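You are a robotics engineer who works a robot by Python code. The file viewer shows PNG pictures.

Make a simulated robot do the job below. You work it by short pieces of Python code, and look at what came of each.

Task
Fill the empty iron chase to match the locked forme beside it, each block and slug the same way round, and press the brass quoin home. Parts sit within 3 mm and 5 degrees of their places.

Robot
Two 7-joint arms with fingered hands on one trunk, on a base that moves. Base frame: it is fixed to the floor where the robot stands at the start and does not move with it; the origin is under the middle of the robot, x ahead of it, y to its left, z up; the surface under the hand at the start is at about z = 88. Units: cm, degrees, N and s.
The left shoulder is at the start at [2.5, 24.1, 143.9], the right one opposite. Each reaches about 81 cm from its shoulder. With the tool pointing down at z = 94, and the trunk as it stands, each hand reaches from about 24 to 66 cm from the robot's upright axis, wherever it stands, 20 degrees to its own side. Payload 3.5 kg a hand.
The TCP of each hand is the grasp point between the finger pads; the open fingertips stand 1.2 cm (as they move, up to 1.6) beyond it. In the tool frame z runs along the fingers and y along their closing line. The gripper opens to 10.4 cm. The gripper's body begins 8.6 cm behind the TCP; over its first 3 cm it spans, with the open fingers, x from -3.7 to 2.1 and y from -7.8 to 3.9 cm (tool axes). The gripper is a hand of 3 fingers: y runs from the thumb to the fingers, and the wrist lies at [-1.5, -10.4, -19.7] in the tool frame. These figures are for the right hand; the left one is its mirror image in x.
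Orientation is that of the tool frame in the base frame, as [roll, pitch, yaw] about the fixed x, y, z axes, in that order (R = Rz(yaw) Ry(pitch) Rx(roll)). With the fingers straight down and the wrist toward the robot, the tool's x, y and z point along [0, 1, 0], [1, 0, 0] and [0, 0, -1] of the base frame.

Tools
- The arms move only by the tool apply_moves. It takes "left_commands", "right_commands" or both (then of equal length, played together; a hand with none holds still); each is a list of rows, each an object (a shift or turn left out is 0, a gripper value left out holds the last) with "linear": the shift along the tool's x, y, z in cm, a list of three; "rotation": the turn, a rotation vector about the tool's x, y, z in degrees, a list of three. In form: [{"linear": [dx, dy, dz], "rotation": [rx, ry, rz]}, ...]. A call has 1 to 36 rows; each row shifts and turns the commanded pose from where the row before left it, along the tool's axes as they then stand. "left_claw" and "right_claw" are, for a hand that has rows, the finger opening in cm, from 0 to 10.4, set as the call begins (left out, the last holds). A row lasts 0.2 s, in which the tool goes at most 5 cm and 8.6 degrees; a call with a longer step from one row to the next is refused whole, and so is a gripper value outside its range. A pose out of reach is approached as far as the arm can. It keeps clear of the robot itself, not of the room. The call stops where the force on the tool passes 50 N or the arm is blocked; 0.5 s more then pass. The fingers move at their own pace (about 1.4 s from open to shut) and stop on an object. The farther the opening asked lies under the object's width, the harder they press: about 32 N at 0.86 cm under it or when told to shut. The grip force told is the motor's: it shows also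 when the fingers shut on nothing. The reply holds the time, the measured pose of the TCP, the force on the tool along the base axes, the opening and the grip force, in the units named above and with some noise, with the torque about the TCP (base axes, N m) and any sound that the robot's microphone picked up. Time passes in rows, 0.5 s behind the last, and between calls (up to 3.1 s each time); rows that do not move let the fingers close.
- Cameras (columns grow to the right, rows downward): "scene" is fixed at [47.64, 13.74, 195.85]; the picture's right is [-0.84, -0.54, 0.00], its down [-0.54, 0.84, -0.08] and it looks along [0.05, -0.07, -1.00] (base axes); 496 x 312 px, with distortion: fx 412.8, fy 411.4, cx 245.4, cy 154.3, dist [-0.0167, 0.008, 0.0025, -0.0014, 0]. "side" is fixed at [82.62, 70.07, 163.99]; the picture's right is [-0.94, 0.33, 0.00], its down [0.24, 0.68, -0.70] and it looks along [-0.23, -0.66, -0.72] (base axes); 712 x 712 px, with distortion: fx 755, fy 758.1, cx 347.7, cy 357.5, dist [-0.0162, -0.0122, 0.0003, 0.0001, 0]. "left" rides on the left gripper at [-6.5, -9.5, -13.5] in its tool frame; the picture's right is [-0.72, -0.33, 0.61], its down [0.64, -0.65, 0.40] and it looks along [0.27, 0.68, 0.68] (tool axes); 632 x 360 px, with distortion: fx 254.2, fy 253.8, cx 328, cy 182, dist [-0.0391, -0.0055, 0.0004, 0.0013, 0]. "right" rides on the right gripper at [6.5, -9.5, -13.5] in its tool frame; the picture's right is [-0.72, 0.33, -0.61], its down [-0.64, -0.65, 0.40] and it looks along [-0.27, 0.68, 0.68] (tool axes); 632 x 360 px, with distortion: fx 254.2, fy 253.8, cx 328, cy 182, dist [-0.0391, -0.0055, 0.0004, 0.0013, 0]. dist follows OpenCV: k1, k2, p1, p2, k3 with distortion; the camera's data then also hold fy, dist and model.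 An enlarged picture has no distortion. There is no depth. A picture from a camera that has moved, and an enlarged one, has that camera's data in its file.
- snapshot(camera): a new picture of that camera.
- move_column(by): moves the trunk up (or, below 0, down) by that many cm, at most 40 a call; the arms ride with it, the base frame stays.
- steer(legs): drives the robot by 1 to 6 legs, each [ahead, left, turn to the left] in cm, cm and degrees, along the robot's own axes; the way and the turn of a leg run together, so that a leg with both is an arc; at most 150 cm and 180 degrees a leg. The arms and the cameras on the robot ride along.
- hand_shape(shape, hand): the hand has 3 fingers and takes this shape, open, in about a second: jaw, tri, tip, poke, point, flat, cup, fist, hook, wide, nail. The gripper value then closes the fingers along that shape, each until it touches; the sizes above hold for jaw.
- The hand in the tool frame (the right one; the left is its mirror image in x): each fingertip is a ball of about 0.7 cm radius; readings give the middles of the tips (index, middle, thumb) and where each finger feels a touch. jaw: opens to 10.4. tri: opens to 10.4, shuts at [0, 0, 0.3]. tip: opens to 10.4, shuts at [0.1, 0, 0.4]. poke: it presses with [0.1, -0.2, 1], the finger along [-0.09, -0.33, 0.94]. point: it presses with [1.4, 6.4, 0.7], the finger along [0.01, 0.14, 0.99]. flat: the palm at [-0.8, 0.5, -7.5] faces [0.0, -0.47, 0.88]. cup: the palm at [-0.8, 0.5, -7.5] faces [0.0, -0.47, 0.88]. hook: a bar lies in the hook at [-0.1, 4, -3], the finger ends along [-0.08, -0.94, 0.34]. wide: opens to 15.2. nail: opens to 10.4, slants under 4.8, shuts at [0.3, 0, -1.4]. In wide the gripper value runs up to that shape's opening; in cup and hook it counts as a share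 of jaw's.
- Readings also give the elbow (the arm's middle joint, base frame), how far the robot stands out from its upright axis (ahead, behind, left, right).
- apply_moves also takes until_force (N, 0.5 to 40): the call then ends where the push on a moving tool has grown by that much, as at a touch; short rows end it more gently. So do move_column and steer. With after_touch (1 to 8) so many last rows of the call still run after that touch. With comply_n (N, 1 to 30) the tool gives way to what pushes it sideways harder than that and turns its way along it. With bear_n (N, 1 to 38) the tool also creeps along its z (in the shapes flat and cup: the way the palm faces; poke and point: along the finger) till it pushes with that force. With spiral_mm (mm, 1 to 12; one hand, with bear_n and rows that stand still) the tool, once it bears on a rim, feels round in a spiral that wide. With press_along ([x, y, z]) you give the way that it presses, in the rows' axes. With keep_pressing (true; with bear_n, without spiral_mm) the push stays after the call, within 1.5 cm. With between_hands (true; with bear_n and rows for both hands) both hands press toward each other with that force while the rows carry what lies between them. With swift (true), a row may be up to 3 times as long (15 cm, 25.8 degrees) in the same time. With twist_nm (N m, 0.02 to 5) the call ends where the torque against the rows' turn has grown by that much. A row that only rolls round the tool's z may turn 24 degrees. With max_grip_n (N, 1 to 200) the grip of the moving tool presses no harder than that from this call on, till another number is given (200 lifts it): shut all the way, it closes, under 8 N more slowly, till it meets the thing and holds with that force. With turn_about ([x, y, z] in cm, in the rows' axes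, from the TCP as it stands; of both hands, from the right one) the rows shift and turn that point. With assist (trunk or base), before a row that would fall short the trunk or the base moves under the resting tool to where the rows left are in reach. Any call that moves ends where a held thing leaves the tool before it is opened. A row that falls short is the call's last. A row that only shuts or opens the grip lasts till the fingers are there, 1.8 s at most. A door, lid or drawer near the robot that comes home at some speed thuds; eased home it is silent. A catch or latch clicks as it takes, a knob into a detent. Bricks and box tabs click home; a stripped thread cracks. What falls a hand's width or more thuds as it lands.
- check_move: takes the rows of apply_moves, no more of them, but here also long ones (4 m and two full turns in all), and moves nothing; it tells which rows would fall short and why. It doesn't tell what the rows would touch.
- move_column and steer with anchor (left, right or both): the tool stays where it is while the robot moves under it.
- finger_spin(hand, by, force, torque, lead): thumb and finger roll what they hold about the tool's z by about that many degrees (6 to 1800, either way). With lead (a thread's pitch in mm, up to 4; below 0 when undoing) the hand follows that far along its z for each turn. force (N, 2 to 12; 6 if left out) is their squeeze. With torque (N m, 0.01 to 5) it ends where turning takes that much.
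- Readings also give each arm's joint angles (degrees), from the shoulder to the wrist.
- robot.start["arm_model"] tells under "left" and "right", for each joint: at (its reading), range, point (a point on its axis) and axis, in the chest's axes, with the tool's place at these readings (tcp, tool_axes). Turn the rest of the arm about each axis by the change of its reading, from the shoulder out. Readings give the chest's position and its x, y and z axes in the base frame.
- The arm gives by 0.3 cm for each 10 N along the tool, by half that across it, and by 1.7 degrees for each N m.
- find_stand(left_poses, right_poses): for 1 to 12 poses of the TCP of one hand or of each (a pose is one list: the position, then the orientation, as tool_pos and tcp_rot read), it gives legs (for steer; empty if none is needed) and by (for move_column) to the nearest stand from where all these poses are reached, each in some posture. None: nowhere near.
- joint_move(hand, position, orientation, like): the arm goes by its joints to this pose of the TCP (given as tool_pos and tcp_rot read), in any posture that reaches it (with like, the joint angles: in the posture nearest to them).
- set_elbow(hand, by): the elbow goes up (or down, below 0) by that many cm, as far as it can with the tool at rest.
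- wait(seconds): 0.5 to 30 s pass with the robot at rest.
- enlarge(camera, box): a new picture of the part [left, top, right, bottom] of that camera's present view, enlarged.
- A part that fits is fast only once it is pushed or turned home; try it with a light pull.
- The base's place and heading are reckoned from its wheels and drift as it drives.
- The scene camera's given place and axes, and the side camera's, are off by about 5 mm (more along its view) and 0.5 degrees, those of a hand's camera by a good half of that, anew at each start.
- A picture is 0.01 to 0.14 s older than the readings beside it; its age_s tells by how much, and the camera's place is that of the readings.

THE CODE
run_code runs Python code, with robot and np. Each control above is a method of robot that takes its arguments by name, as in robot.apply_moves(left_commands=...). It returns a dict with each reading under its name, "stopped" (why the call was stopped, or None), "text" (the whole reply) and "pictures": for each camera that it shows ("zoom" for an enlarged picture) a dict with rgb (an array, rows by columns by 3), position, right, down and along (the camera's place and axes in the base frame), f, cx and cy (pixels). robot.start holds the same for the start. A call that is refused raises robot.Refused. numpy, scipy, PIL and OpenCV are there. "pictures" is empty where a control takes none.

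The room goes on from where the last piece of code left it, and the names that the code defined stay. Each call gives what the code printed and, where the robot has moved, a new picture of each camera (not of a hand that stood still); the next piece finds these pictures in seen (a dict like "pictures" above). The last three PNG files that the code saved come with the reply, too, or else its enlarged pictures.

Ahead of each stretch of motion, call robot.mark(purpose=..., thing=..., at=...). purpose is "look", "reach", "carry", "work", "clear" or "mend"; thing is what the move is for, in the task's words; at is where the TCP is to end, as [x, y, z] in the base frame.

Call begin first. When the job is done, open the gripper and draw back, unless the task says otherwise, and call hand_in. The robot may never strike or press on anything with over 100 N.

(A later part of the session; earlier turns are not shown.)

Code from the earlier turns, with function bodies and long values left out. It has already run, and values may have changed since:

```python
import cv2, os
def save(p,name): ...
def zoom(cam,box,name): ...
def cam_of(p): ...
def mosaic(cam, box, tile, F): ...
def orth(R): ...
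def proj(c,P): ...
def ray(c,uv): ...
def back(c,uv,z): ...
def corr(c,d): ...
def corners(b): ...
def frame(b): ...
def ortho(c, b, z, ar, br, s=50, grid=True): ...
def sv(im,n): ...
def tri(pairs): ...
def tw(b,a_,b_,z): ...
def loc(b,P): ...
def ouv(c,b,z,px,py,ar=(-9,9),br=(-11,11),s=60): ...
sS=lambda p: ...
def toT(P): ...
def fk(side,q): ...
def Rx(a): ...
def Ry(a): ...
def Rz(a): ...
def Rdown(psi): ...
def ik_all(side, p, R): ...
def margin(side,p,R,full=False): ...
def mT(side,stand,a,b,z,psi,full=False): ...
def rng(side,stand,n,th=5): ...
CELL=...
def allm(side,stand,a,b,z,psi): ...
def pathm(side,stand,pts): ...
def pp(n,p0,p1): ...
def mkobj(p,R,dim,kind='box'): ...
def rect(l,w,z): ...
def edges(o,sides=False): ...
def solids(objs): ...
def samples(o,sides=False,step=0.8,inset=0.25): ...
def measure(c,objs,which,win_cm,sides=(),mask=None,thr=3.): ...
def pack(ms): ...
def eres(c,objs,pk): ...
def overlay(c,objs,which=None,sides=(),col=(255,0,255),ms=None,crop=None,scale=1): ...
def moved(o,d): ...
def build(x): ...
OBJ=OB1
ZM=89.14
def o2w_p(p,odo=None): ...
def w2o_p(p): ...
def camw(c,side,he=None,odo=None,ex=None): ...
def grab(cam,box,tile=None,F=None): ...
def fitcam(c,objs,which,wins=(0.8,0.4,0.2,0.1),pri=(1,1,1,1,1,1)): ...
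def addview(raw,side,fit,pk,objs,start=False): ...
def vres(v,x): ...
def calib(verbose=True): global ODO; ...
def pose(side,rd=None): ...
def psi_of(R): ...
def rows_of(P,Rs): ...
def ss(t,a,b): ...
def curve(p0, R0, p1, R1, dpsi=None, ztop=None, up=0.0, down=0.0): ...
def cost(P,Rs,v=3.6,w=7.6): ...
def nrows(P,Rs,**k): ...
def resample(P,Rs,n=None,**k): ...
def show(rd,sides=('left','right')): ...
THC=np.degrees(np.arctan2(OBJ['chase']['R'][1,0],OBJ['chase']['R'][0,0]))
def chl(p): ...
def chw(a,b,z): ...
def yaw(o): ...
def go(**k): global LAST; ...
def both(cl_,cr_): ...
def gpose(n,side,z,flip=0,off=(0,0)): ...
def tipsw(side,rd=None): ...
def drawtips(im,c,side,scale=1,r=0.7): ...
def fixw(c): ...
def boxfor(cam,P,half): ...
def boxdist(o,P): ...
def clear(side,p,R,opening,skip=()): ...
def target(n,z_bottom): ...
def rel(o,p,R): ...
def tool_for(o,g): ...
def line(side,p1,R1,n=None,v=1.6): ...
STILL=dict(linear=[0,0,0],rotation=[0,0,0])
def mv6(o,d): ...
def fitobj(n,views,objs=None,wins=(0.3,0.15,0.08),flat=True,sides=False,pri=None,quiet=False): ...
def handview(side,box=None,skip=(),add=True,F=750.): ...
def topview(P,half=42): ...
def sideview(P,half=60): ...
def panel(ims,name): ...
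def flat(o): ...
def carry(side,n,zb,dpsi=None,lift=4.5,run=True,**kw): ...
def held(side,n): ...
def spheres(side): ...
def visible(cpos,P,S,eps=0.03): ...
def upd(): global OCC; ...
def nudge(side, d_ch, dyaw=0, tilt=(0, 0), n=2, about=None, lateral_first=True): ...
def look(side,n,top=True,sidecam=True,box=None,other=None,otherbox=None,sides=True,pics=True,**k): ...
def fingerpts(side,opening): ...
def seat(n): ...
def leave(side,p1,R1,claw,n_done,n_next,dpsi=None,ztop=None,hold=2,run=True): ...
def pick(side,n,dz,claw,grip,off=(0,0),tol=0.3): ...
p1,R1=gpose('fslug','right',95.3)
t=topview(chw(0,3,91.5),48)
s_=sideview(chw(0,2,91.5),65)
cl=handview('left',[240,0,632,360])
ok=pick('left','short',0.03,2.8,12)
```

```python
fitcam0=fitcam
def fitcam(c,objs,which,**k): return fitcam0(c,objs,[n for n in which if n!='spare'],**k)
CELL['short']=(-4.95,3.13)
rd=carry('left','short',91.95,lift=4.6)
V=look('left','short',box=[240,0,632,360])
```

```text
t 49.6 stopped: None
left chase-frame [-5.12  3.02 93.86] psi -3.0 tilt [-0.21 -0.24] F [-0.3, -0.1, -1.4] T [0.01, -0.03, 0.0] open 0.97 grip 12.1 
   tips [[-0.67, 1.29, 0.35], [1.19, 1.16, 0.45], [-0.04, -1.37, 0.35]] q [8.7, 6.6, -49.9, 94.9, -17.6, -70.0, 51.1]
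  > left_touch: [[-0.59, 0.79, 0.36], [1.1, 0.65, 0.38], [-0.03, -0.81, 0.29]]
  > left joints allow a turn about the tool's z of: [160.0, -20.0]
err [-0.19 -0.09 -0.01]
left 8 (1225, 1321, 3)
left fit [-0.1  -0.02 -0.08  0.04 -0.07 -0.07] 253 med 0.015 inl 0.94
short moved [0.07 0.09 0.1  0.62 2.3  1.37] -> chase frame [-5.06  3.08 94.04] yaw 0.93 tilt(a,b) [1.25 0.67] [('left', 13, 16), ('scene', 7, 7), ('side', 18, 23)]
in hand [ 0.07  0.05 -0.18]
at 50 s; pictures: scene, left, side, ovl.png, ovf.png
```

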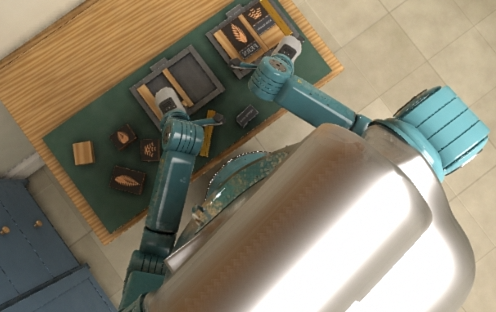

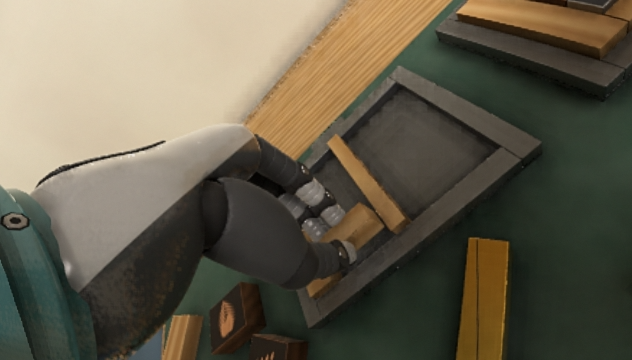

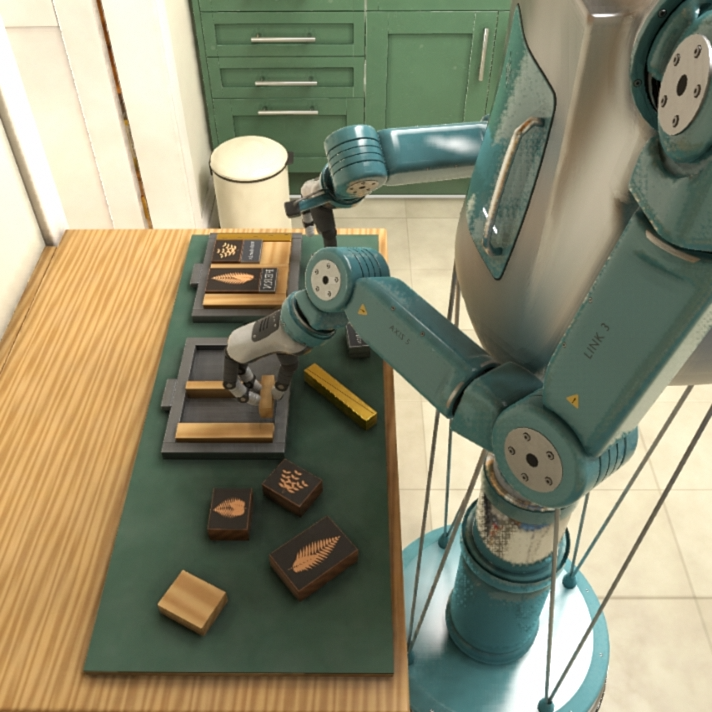

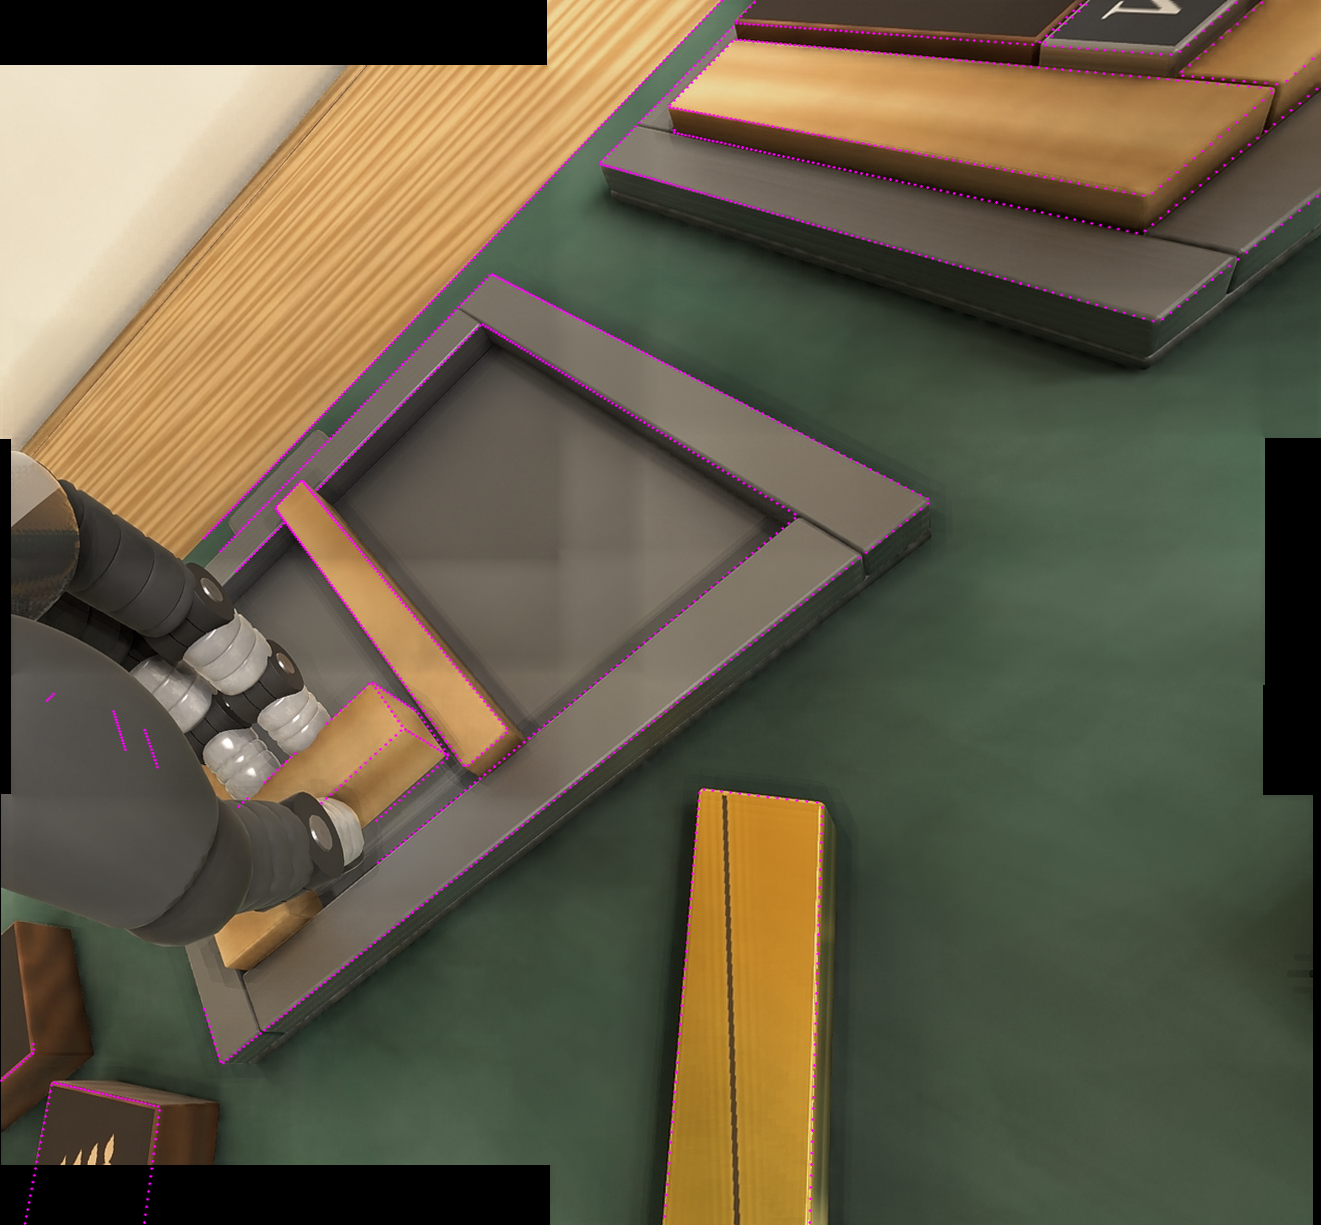

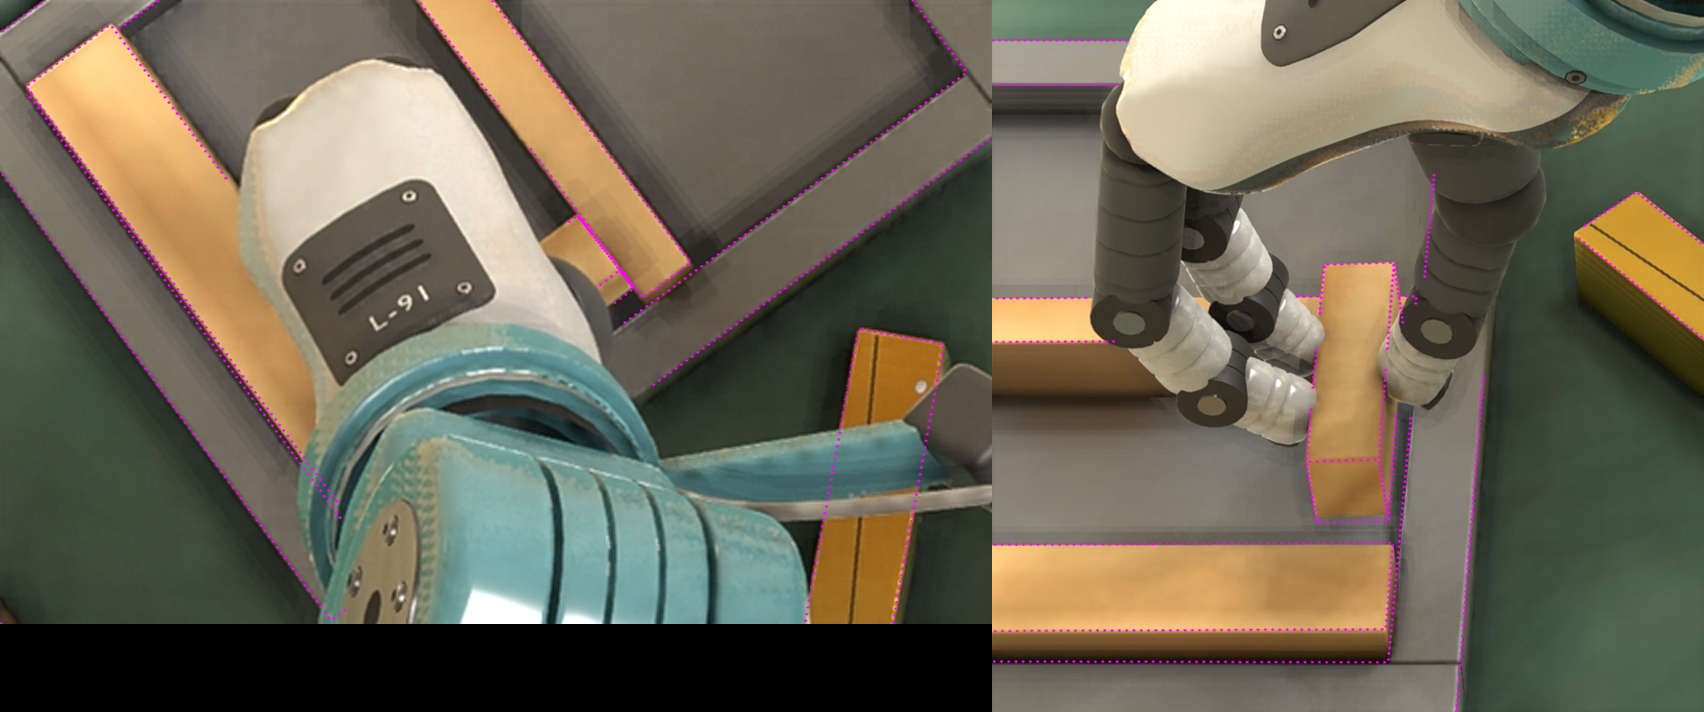

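```python
rows=nudge('left',[0.04,0.07,-0.35],dyaw=-0.7,n=2,about=OBJ['short']['p'])+nudge('left',[0,0,-2.2],n=9)
rd=go(left_commands=rows,until_force=3); held('left','short'); print('predicted',chl(OBJ['short']['p']))
V=look('left','short',box=[240,60,560,360],sides=False)
```

```text
t 52.5 stopped: stopped in row 11 (left hand): the force on the tool changed by as much as was asked; the commanded pose now lies on the row's line, as far along as the tool got
left chase-frame [-5.04  3.04 91.9 ] psi -3.6 tilt [0.26 0.1 ] F [0.3, -0.8, 0.4] T [-0.02, 0.0, 0.03] open 0.92 grip 11.8 
   tips [[-0.49, 1.18, 0.45], [1.19, 1.16, 0.45], [0.05, -1.26, 0.38]] q [8.5, 6.2, -50.1, 90.4, -18.7, -65.8, 52.2]
  > left_touch: [[-0.55, 0.85, 0.36], [1.17, 0.68, 0.31], [0.11, -0.92, 0.47]]
  > left joints allow a turn about the tool's z of: [150.0, -20.0]
  > stopped in row 11 (left hand): the force on the tool changed by as much as was asked; the commanded pose now lies on the row's line, as far along as the tool got
predicted [-4.99  3.11 92.08]
left 6 (944, 1022, 3)
left fit [ 0.06 -0.06  0.09  0.1   0.03  0.05] 147 med 0.012 inl 0.94
short moved [ 0.02  0.08 -0.22 -1.05 -1.21 -1.45] -> chase frame [-5.    3.19 91.86] yaw -1.11 tilt(a,b) [-0.57  0.75] [('left', 6, 6), ('scene', 1, 1), ('side', 10, 10)]
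in hand [0.15 0.04 0.04]
at 52 s; pictures: scene, left, side, ovl.png, ovf.png
```

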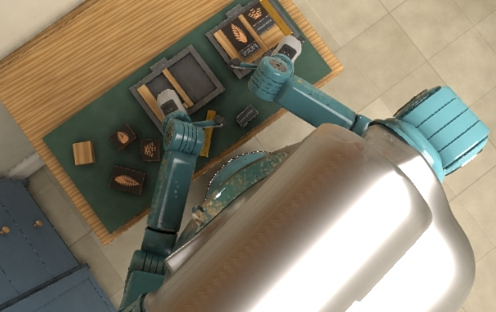

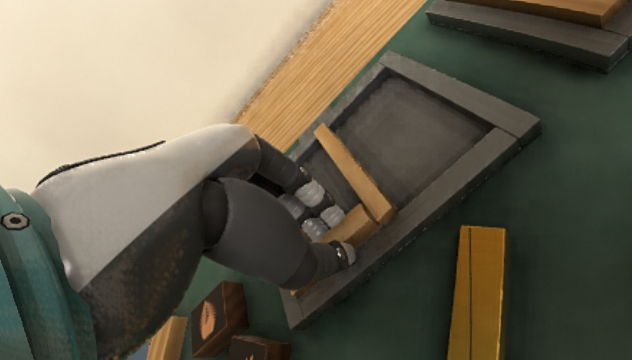

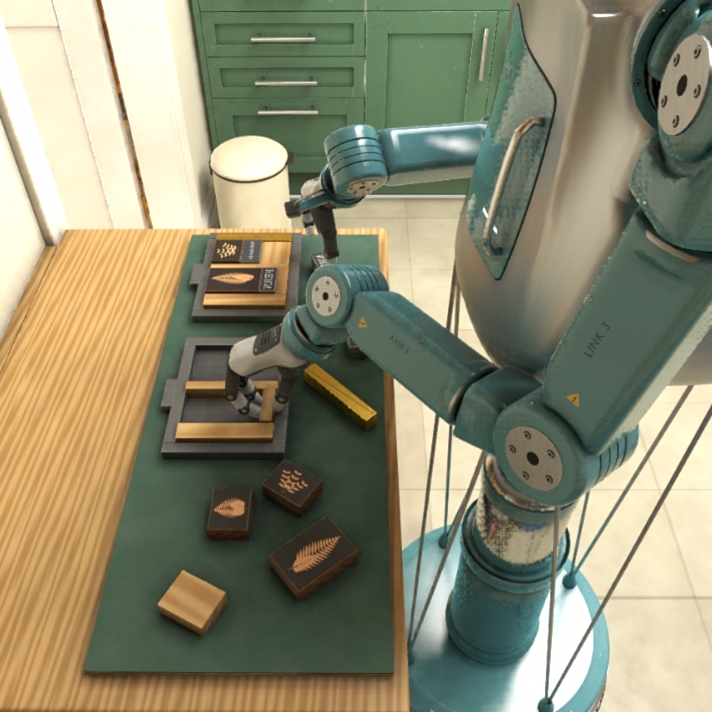

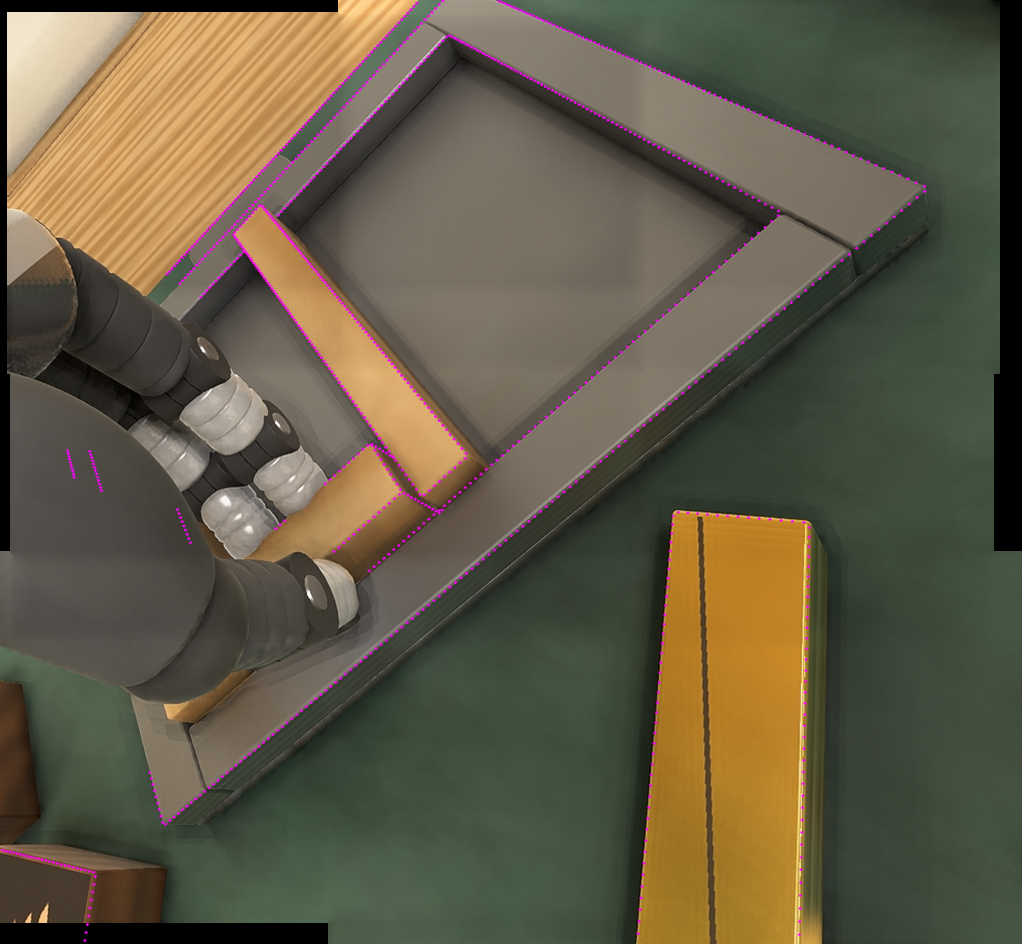

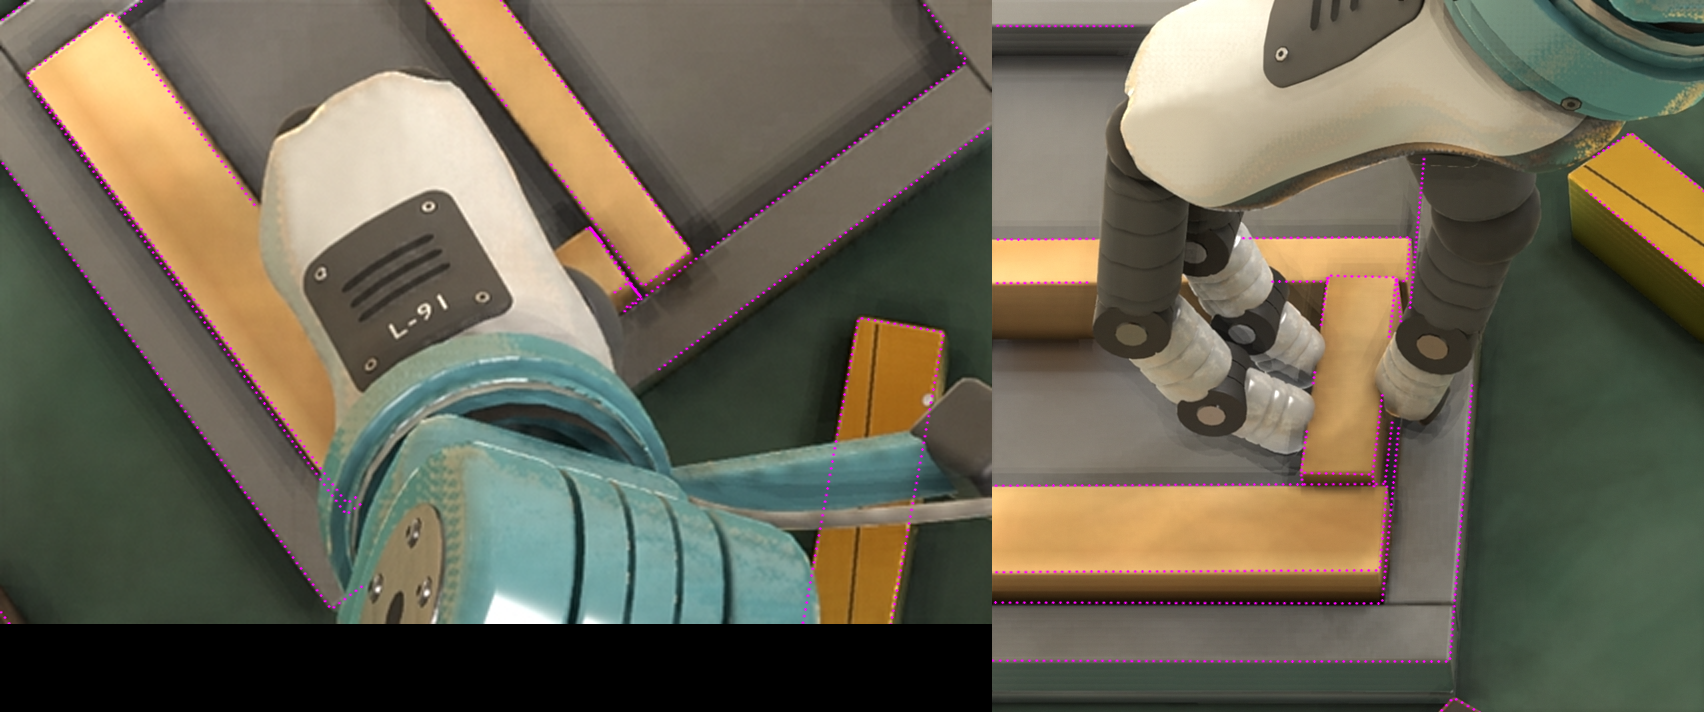

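```python
rd=go(left_commands=nudge('left',[-0.33,0.0,0.0],dyaw=0.6,n=2,about=OBJ['short']['p'],lateral_first=False),until_force=2.5); held('left','short'); upd()
s_=sideview(OBJ['short']['p'],45); t=topview(OBJ['short']['p'])
OBJ['short']=fitobj('short',[t,s_],flat=False,wins=(0.25,0.12,0.08),pri=[.3,.3,.05,1,1,3])
sv(overlay(s_,OBJ),'ovf.png')
OBJ['fern']['p'][2]=ZM+2.4
p1,R1=gpose('fern','left',95.3); print(psi_of(R1)-THC, clear('left',gpose('fern','left',OBJ['fern']['p'][2]-0.1)[0],R1,9.3))
rows=leave('left',p1,R1,9.3,'short','fern',dpsi=-138,run=False); print(len(rows),robot.check_move(left_commands=rows)['text'])
```

```text
t 53.1 stopped: None
left chase-frame [-5.15  3.12 91.81] psi -2.9 tilt [0.22 0.01] F [0.2, 0.5, 0.9] T [0.02, 0.01, 0.04] open 0.92 grip 12.5 
   tips [[-0.49, 1.18, 0.45], [1.19, 1.16, 0.45], [0.05, -1.26, 0.38]] q [8.0, 6.2, -50.1, 90.9, -19.4, -66.2, 52.7]
  > left_touch: [[-0.48, 0.81, 0.41], [1.21, 0.73, 0.45], [0.1, -0.79, 0.25]]
  > left joints allow a turn about the tool's z of: [150.0, -20.0]
short moved [-0.12 -0.01  0.05 -0.33 -0.07  0.01] -> chase frame [-5.22  3.22 91.82] yaw -0.39 tilt(a,b) [-0.75  1.12] [('scene', 1, 1), ('side', 10, 10)]
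-141.18986136900844 {'fern': 0.59}
25 every row is in reach
left fingertips at the last pose, as now bent (base frame): [[70.9, 29.7, 95.0], [71.4, 28.1, 95.0], [73.4, 29.9, 95.1]]
at 53 s; pictures: scene, side, ovf.png
```

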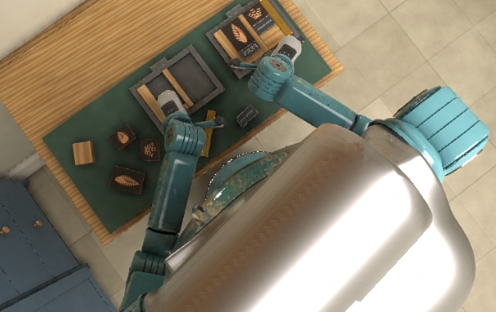

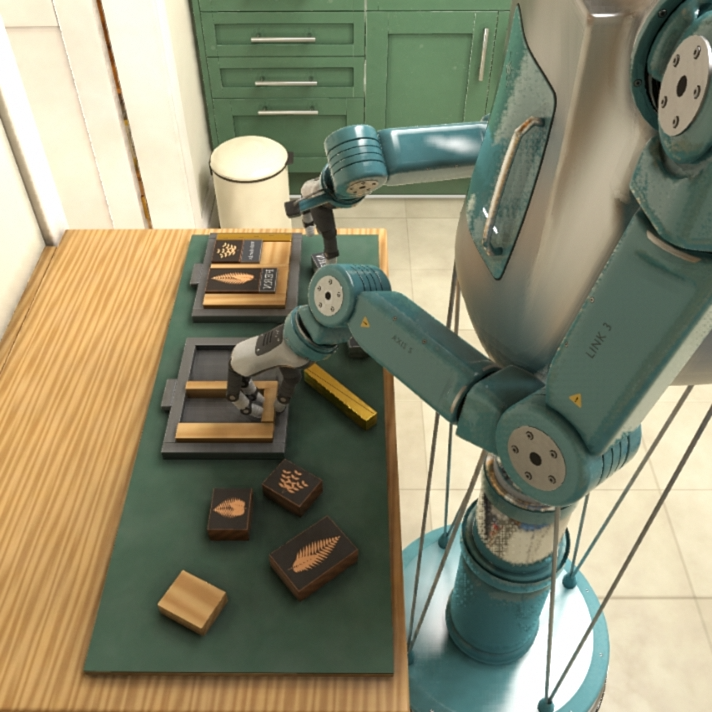

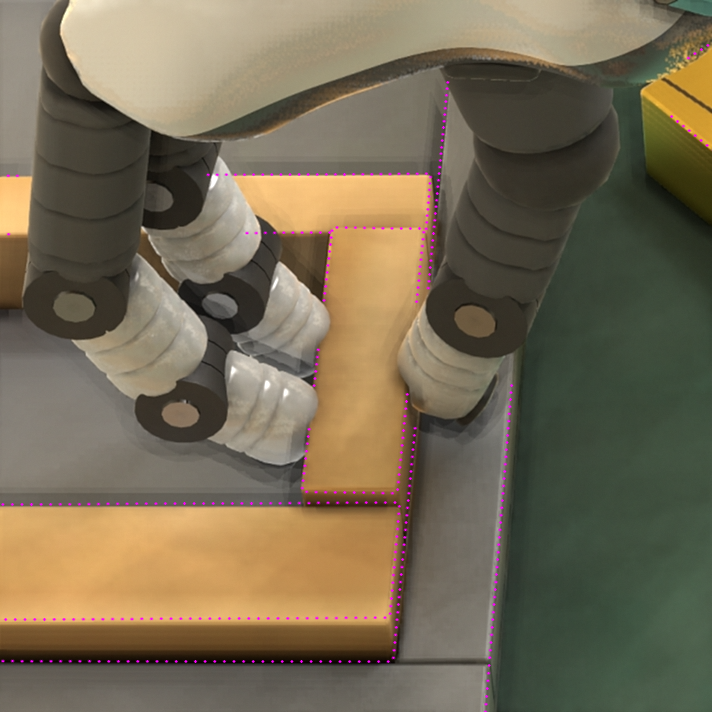

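```python
seat('short')
rd=leave('left',p1,R1,9.3,'short','fern',dpsi=-138); upd()
def survey(ns,extra=(),pic=True):
    t=topview(chw(0,0,91.5),56); s_=sideview(chw(0,0,91.5),72)
    for n in ns:
        OBJ[n]=fitobj(n,[t,s_,*extra],flat=False,wins=(0.2,0.1,0.08),pri=[.3,.3,.1,.5,.5,3]); seat(n)
    if pic: panel([overlay(t,OBJ,scale=2),overlay(s_,OBJ)],'ovf.png')
    return t,s_
survey(['wide','reglet','short'])
```

```text
t 59.9 stopped: None
left chase-frame [-11.87  24.19  95.26] psi -140.9 tilt [-0.16  0.16] F [-0.2, 0.7, 0.2] T [-0.01, 0.0, 0.01] open 9.62 grip 0.1 
   tips [[-0.61, 5.39, 0.42], [1.18, 5.45, 0.41], [0.04, -5.48, 0.39]] q [41.4, 44.0, -72.1, 83.5, 93.9, -79.7, -111.3]
  > left joints allow a turn about the tool's z of: [140.0, -230.0]
err [-0.13  0.09 -0.04]
wide moved [ 0.    0.03 -0.   -0.04 -0.12 -0.32] -> chase frame [-0.05  7.22 91.54] yaw 0.14 tilt(a,b) [-0.12 -0.01] [('scene', 22, 28), ('side', 19, 20)]
reglet moved [-0.    0.   -0.   -0.06 -0.07  0.07] -> chase frame [-0.03 -0.34 91.54] yaw 0.54 tilt(a,b) [-0.09  0.03] [('scene', 30, 30), ('side', 30, 30)]
short moved [-0.05 -0.06  0.02 -2.27 -6.77  0.5 ] -> chase frame [-5.26  3.14 91.56] yaw 0.10 tilt(a,b) [-7.12 -0.21] [('scene', 14, 14), ('side', 14, 14)]
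at 60 s; pictures: scene, left, side, ovf.png
```

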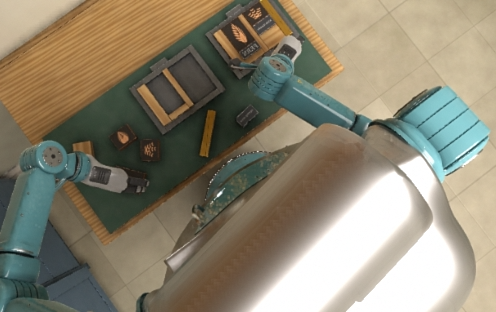

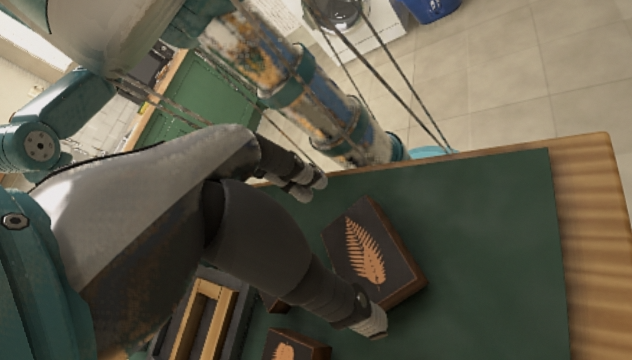

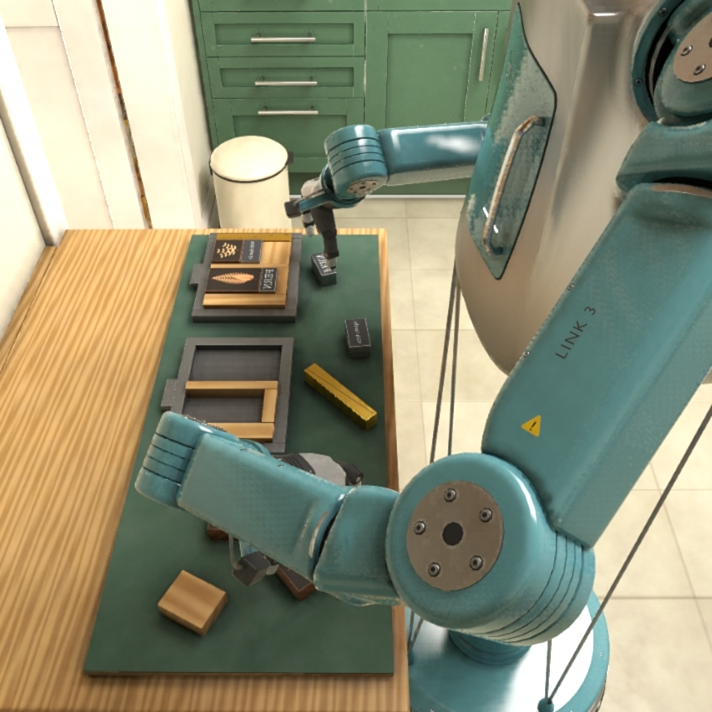

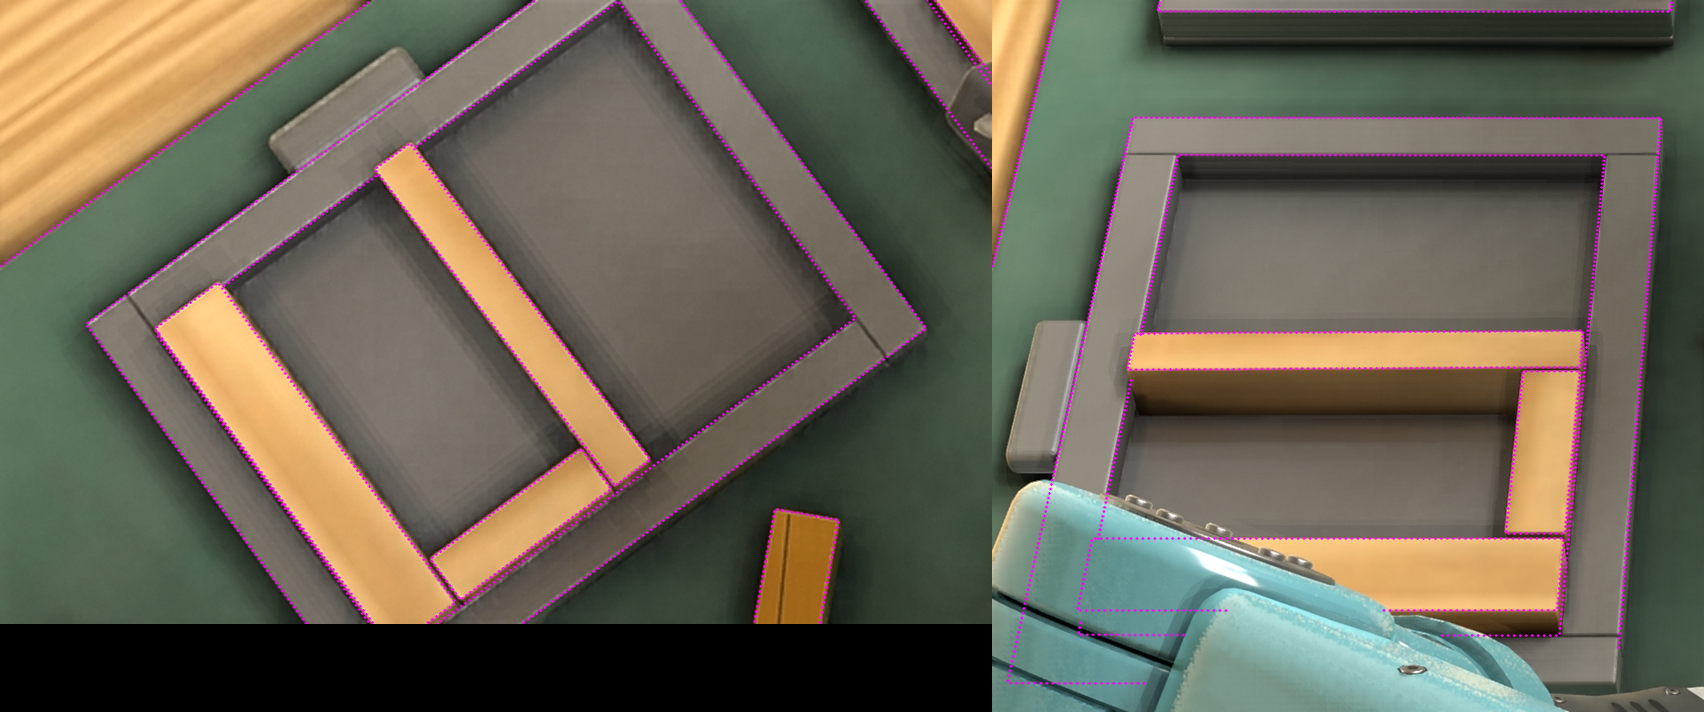

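```python
a=sideview(OBJ['short']['p'],30); b=grab('left',[150,250,290,360]); c=topview(OBJ['short']['p'],22)
panel([a['img'],cv2.resize(b['img'],None,fx=1.5,fy=1.5),cv2.resize(c['img'],None,fx=1.5,fy=1.5)],'z.png')
for nm,cc in (('side',a),('top',c)):
    ms=measure(cc,OBJ,['short'],0.12)
    for sgn in (1,-1):
        v=[chl(back(cc,m[2],91.54)[0])[0] for m in ms if abs(m[1][0]-sgn*0.75)<1e-3]; print(nm,sgn,np.round(np.median(v),3))
```

```text
side 1 -4.483
side -1 -6.024
top 1 -4.486
top -1 -6.033
at 60 s; pictures: none, as the robot has not moved
```

```python
cl=handview('left',[240,130,560,360]); calib(False)
OBJ['fern']=fitobj('fern',[cl],wins=(0.2,0.1),pri=[.1,.1,.001,.01,.01,1]); OBJ['fern']['p'][2]=ZM+2.4
ok=pick('left','fern',-0.08,9.2,16)
if ok: V=look('left','fern',sidecam=False,pri=[.3,.3,.1,2,2,5],box=[240,130,560,360])
```

```text
left 6 (723, 1022, 3)
left fit [ 0.21 -0.03 -0.31  0.16  0.3  -0.16] 31 med 0.004 inl 0.94
HE L [ 0.06 -0.19  0.36 -0.29  0.18 -0.36] R [ 0.1   0.09  0.13 -0.19  0.1  -0.09] ODO [-0.29  0.13 -0.13 -0.13] +- [0.02 0.04 0.17 0.05]
fern moved [ 0.   -0.   -0.    0.   -0.    0.02] -> chase frame [-11.59  23.99  91.54] yaw -141.17 tilt(a,b) [-0. -0.] [('left', 21, 24)]
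room {'fern': 0.54}
t 61.9 stopped: None
left chase-frame [-11.96  23.92  91.44] psi -141.5 tilt [-0.03 -0.22] F [0.5, -0.2, 0.7] T [0.01, -0.02, 0.0] open 9.34 grip 0.1 
   tips [[-0.62, 5.27, 0.4], [1.06, 5.24, 0.38], [0.0, -5.38, 0.31]] q [39.2, 39.9, -72.6, 75.4, 92.5, -77.4, -116.9]
  > left joints allow a turn about the tool's z of: [140.0, -200.0]
err [-0.31 -0.13 -0.02]
at 62 s; pictures: scene, left, side, 295_zoom.png, 296_zoom.png, 297_zoom.png
```

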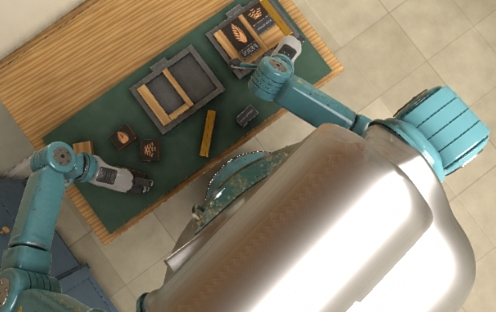

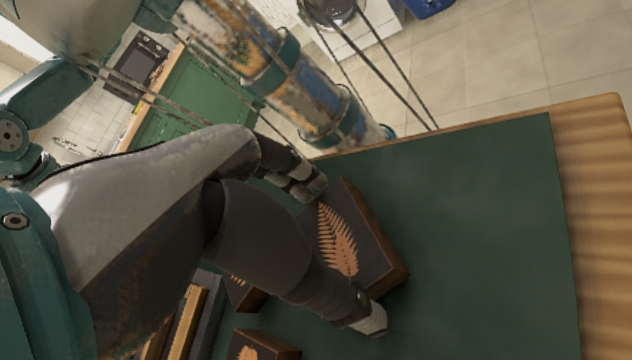

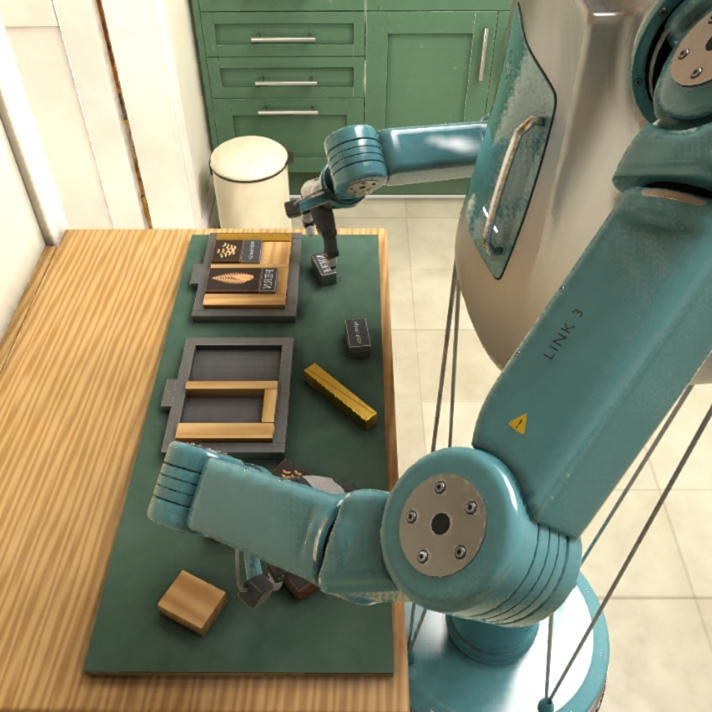

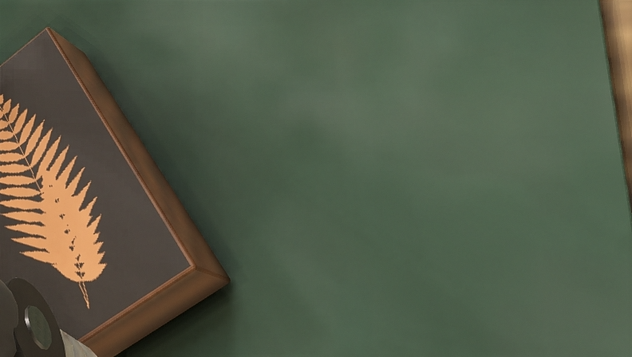

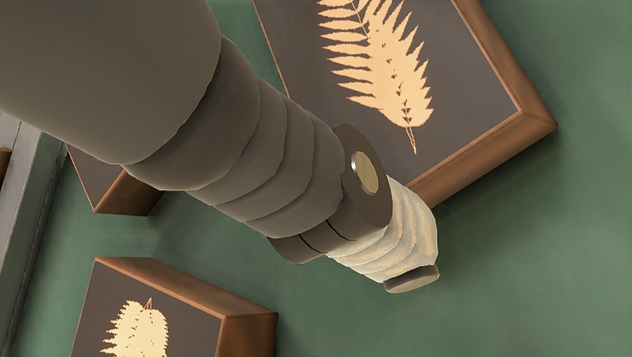

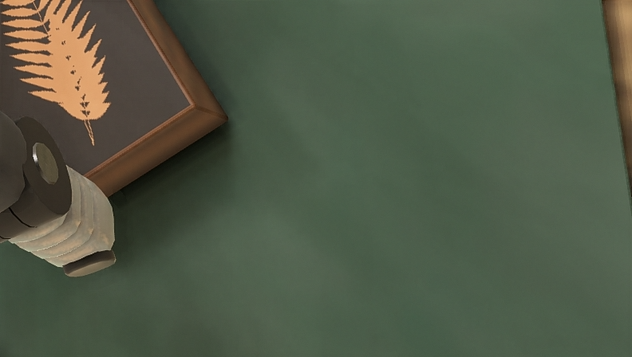

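```python
rd=go(left_commands=[STILL],left_claw=0,max_grip_n=16); upd()
V=look('left','fern',sidecam=False,pri=[.3,.3,.1,2,2,5],box=[240,100,560,360],wins=(0.45,0.25,0.12,0.08))
CELL['fern']=(1.75,3.2)
rows,p2=carry('left','fern',91.95,dpsi=141,lift=4.6,run=False); print(len(rows),robot.check_move(left_commands=rows)['text'])
```

```text
t 63.2 stopped: None
left chase-frame [-11.9   24.05  91.36] psi -141.5 tilt [-0.03 -0.22] F [1.1, 0.9, 0.7] T [0.01, 0.01, -0.01] open 7.65 grip 15.6 
   tips [[-0.58, 4.15, 0.42], [1.13, 4.24, 0.43], [0.02, -4.72, 0.43]] q [39.1, 39.8, -72.6, 75.1, 92.4, -77.3, -117.1]
  > left_mean force: [-0.17, -0.16, 0.22]
  > left_touch: [[-0.59, 3.67, 0.41], [1.05, 3.68, 0.34], [0.02, -4.17, 0.2]]
  > right_mean force: [0.05, 0.04, -0.21]
  > left joints allow a turn about the tool's z of: [140.0, -200.0]
left 6 (817, 1022, 3)
left fit [ 0.04  0.02 -0.03  0.03 -0.03  0.02] 7 med 0.0 inl 1.0
fern moved [ 0.09 -0.07 -0.15  1.59  0.43 -0.49] -> chase frame [-11.48  23.96  91.39] yaw -141.67 tilt(a,b) [ 0.94 -1.35] [('left', 28, 31), ('scene', 22, 23)]
in hand [ 0.33 -0.26 -0.03]
26 every row is in reach
left fingertips at the last pose, as now bent (base frame): [[81.9, 2.9, 94.1], [82.5, 4.5, 94.1], [73.8, 6.4, 94.1]]
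at 63 s; pictures: scene, left, side, ovl.png, ovf.png
```

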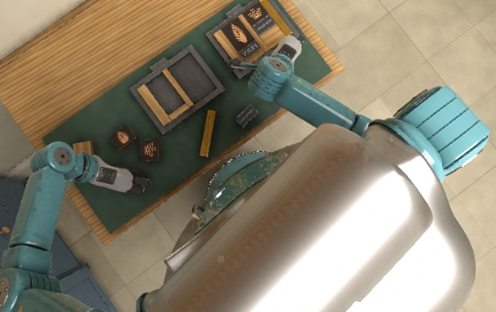

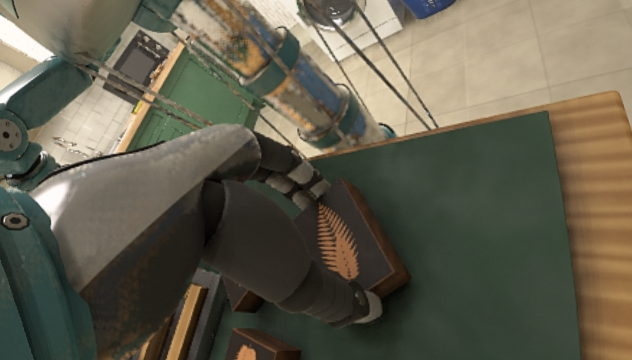

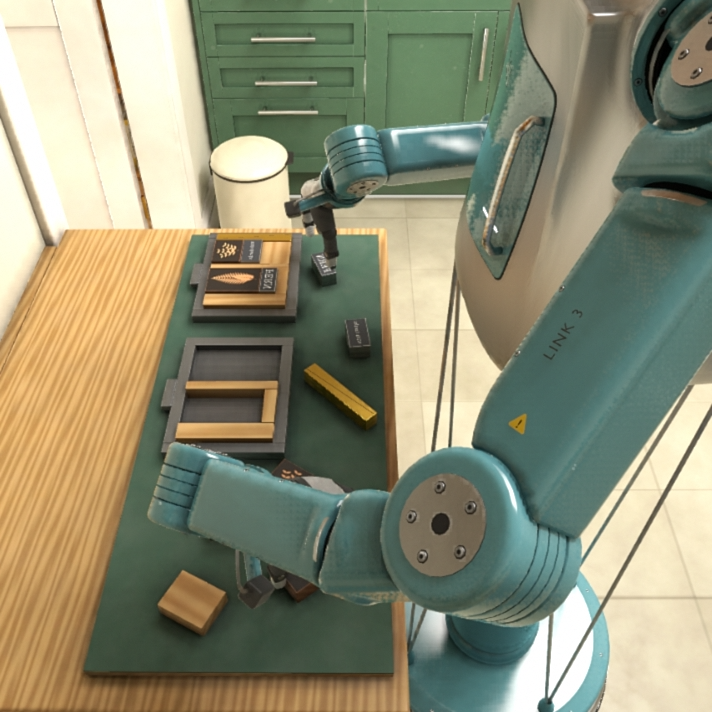

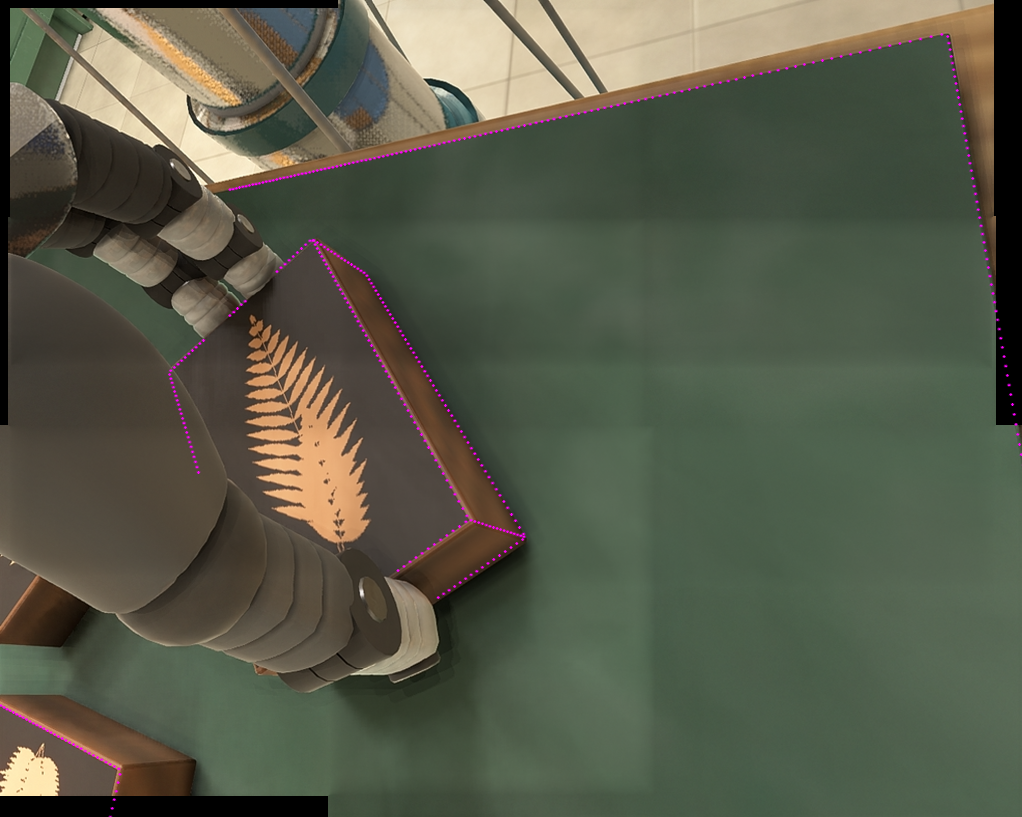

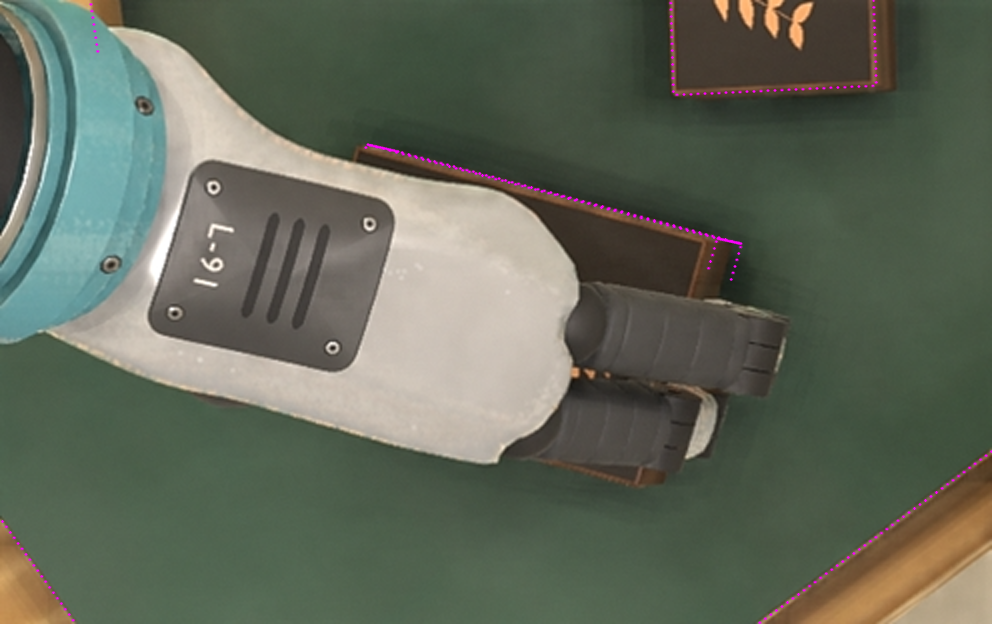

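```python
rd=carry('left','fern',91.9,dpsi=141,lift=4.6)
V=look('left','fern',box=[240,40,560,360],wins=(0.4,0.25,0.12,0.08))
```

```text
t 69.0 stopped: None
left chase-frame [ 2.12  2.98 94.27] psi 0.3 tilt [-0.15  0.16] F [0.0, 0.1, -0.8] T [0.01, 0.04, 0.0] open 7.55 grip 15.8 
   tips [[-0.58, 4.15, 0.42], [1.13, 4.24, 0.43], [0.04, -4.74, 0.34]] q [21.0, 3.4, -50.2, 80.9, -11.6, -67.9, 54.0]
  > left_touch: [[-0.62, 3.72, 0.33], [1.1, 3.68, 0.47], [-0.04, -4.14, 0.14]]
  > left joints allow a turn about the tool's z of: [110.0, -20.0]
err [ 0.14  0.07 -0.  ]
left 6 (1009, 1022, 3)
left fit [-0.06  0.26  0.22 -0.31 -0.21  0.4 ] 106 med 0.014 inl 0.94
fern moved [-0.   -0.25  0.08  1.36  0.04 -0.01] -> chase frame [ 1.94  3.08 94.38] yaw 0.13 tilt(a,b) [0.9  0.47] [('left', 8, 15), ('scene', 17, 19), ('side', 35, 39)]
in hand [ 0.09 -0.18 -0.11]
at 69 s; pictures: scene, left, side, ovl.png, ovf.png
```

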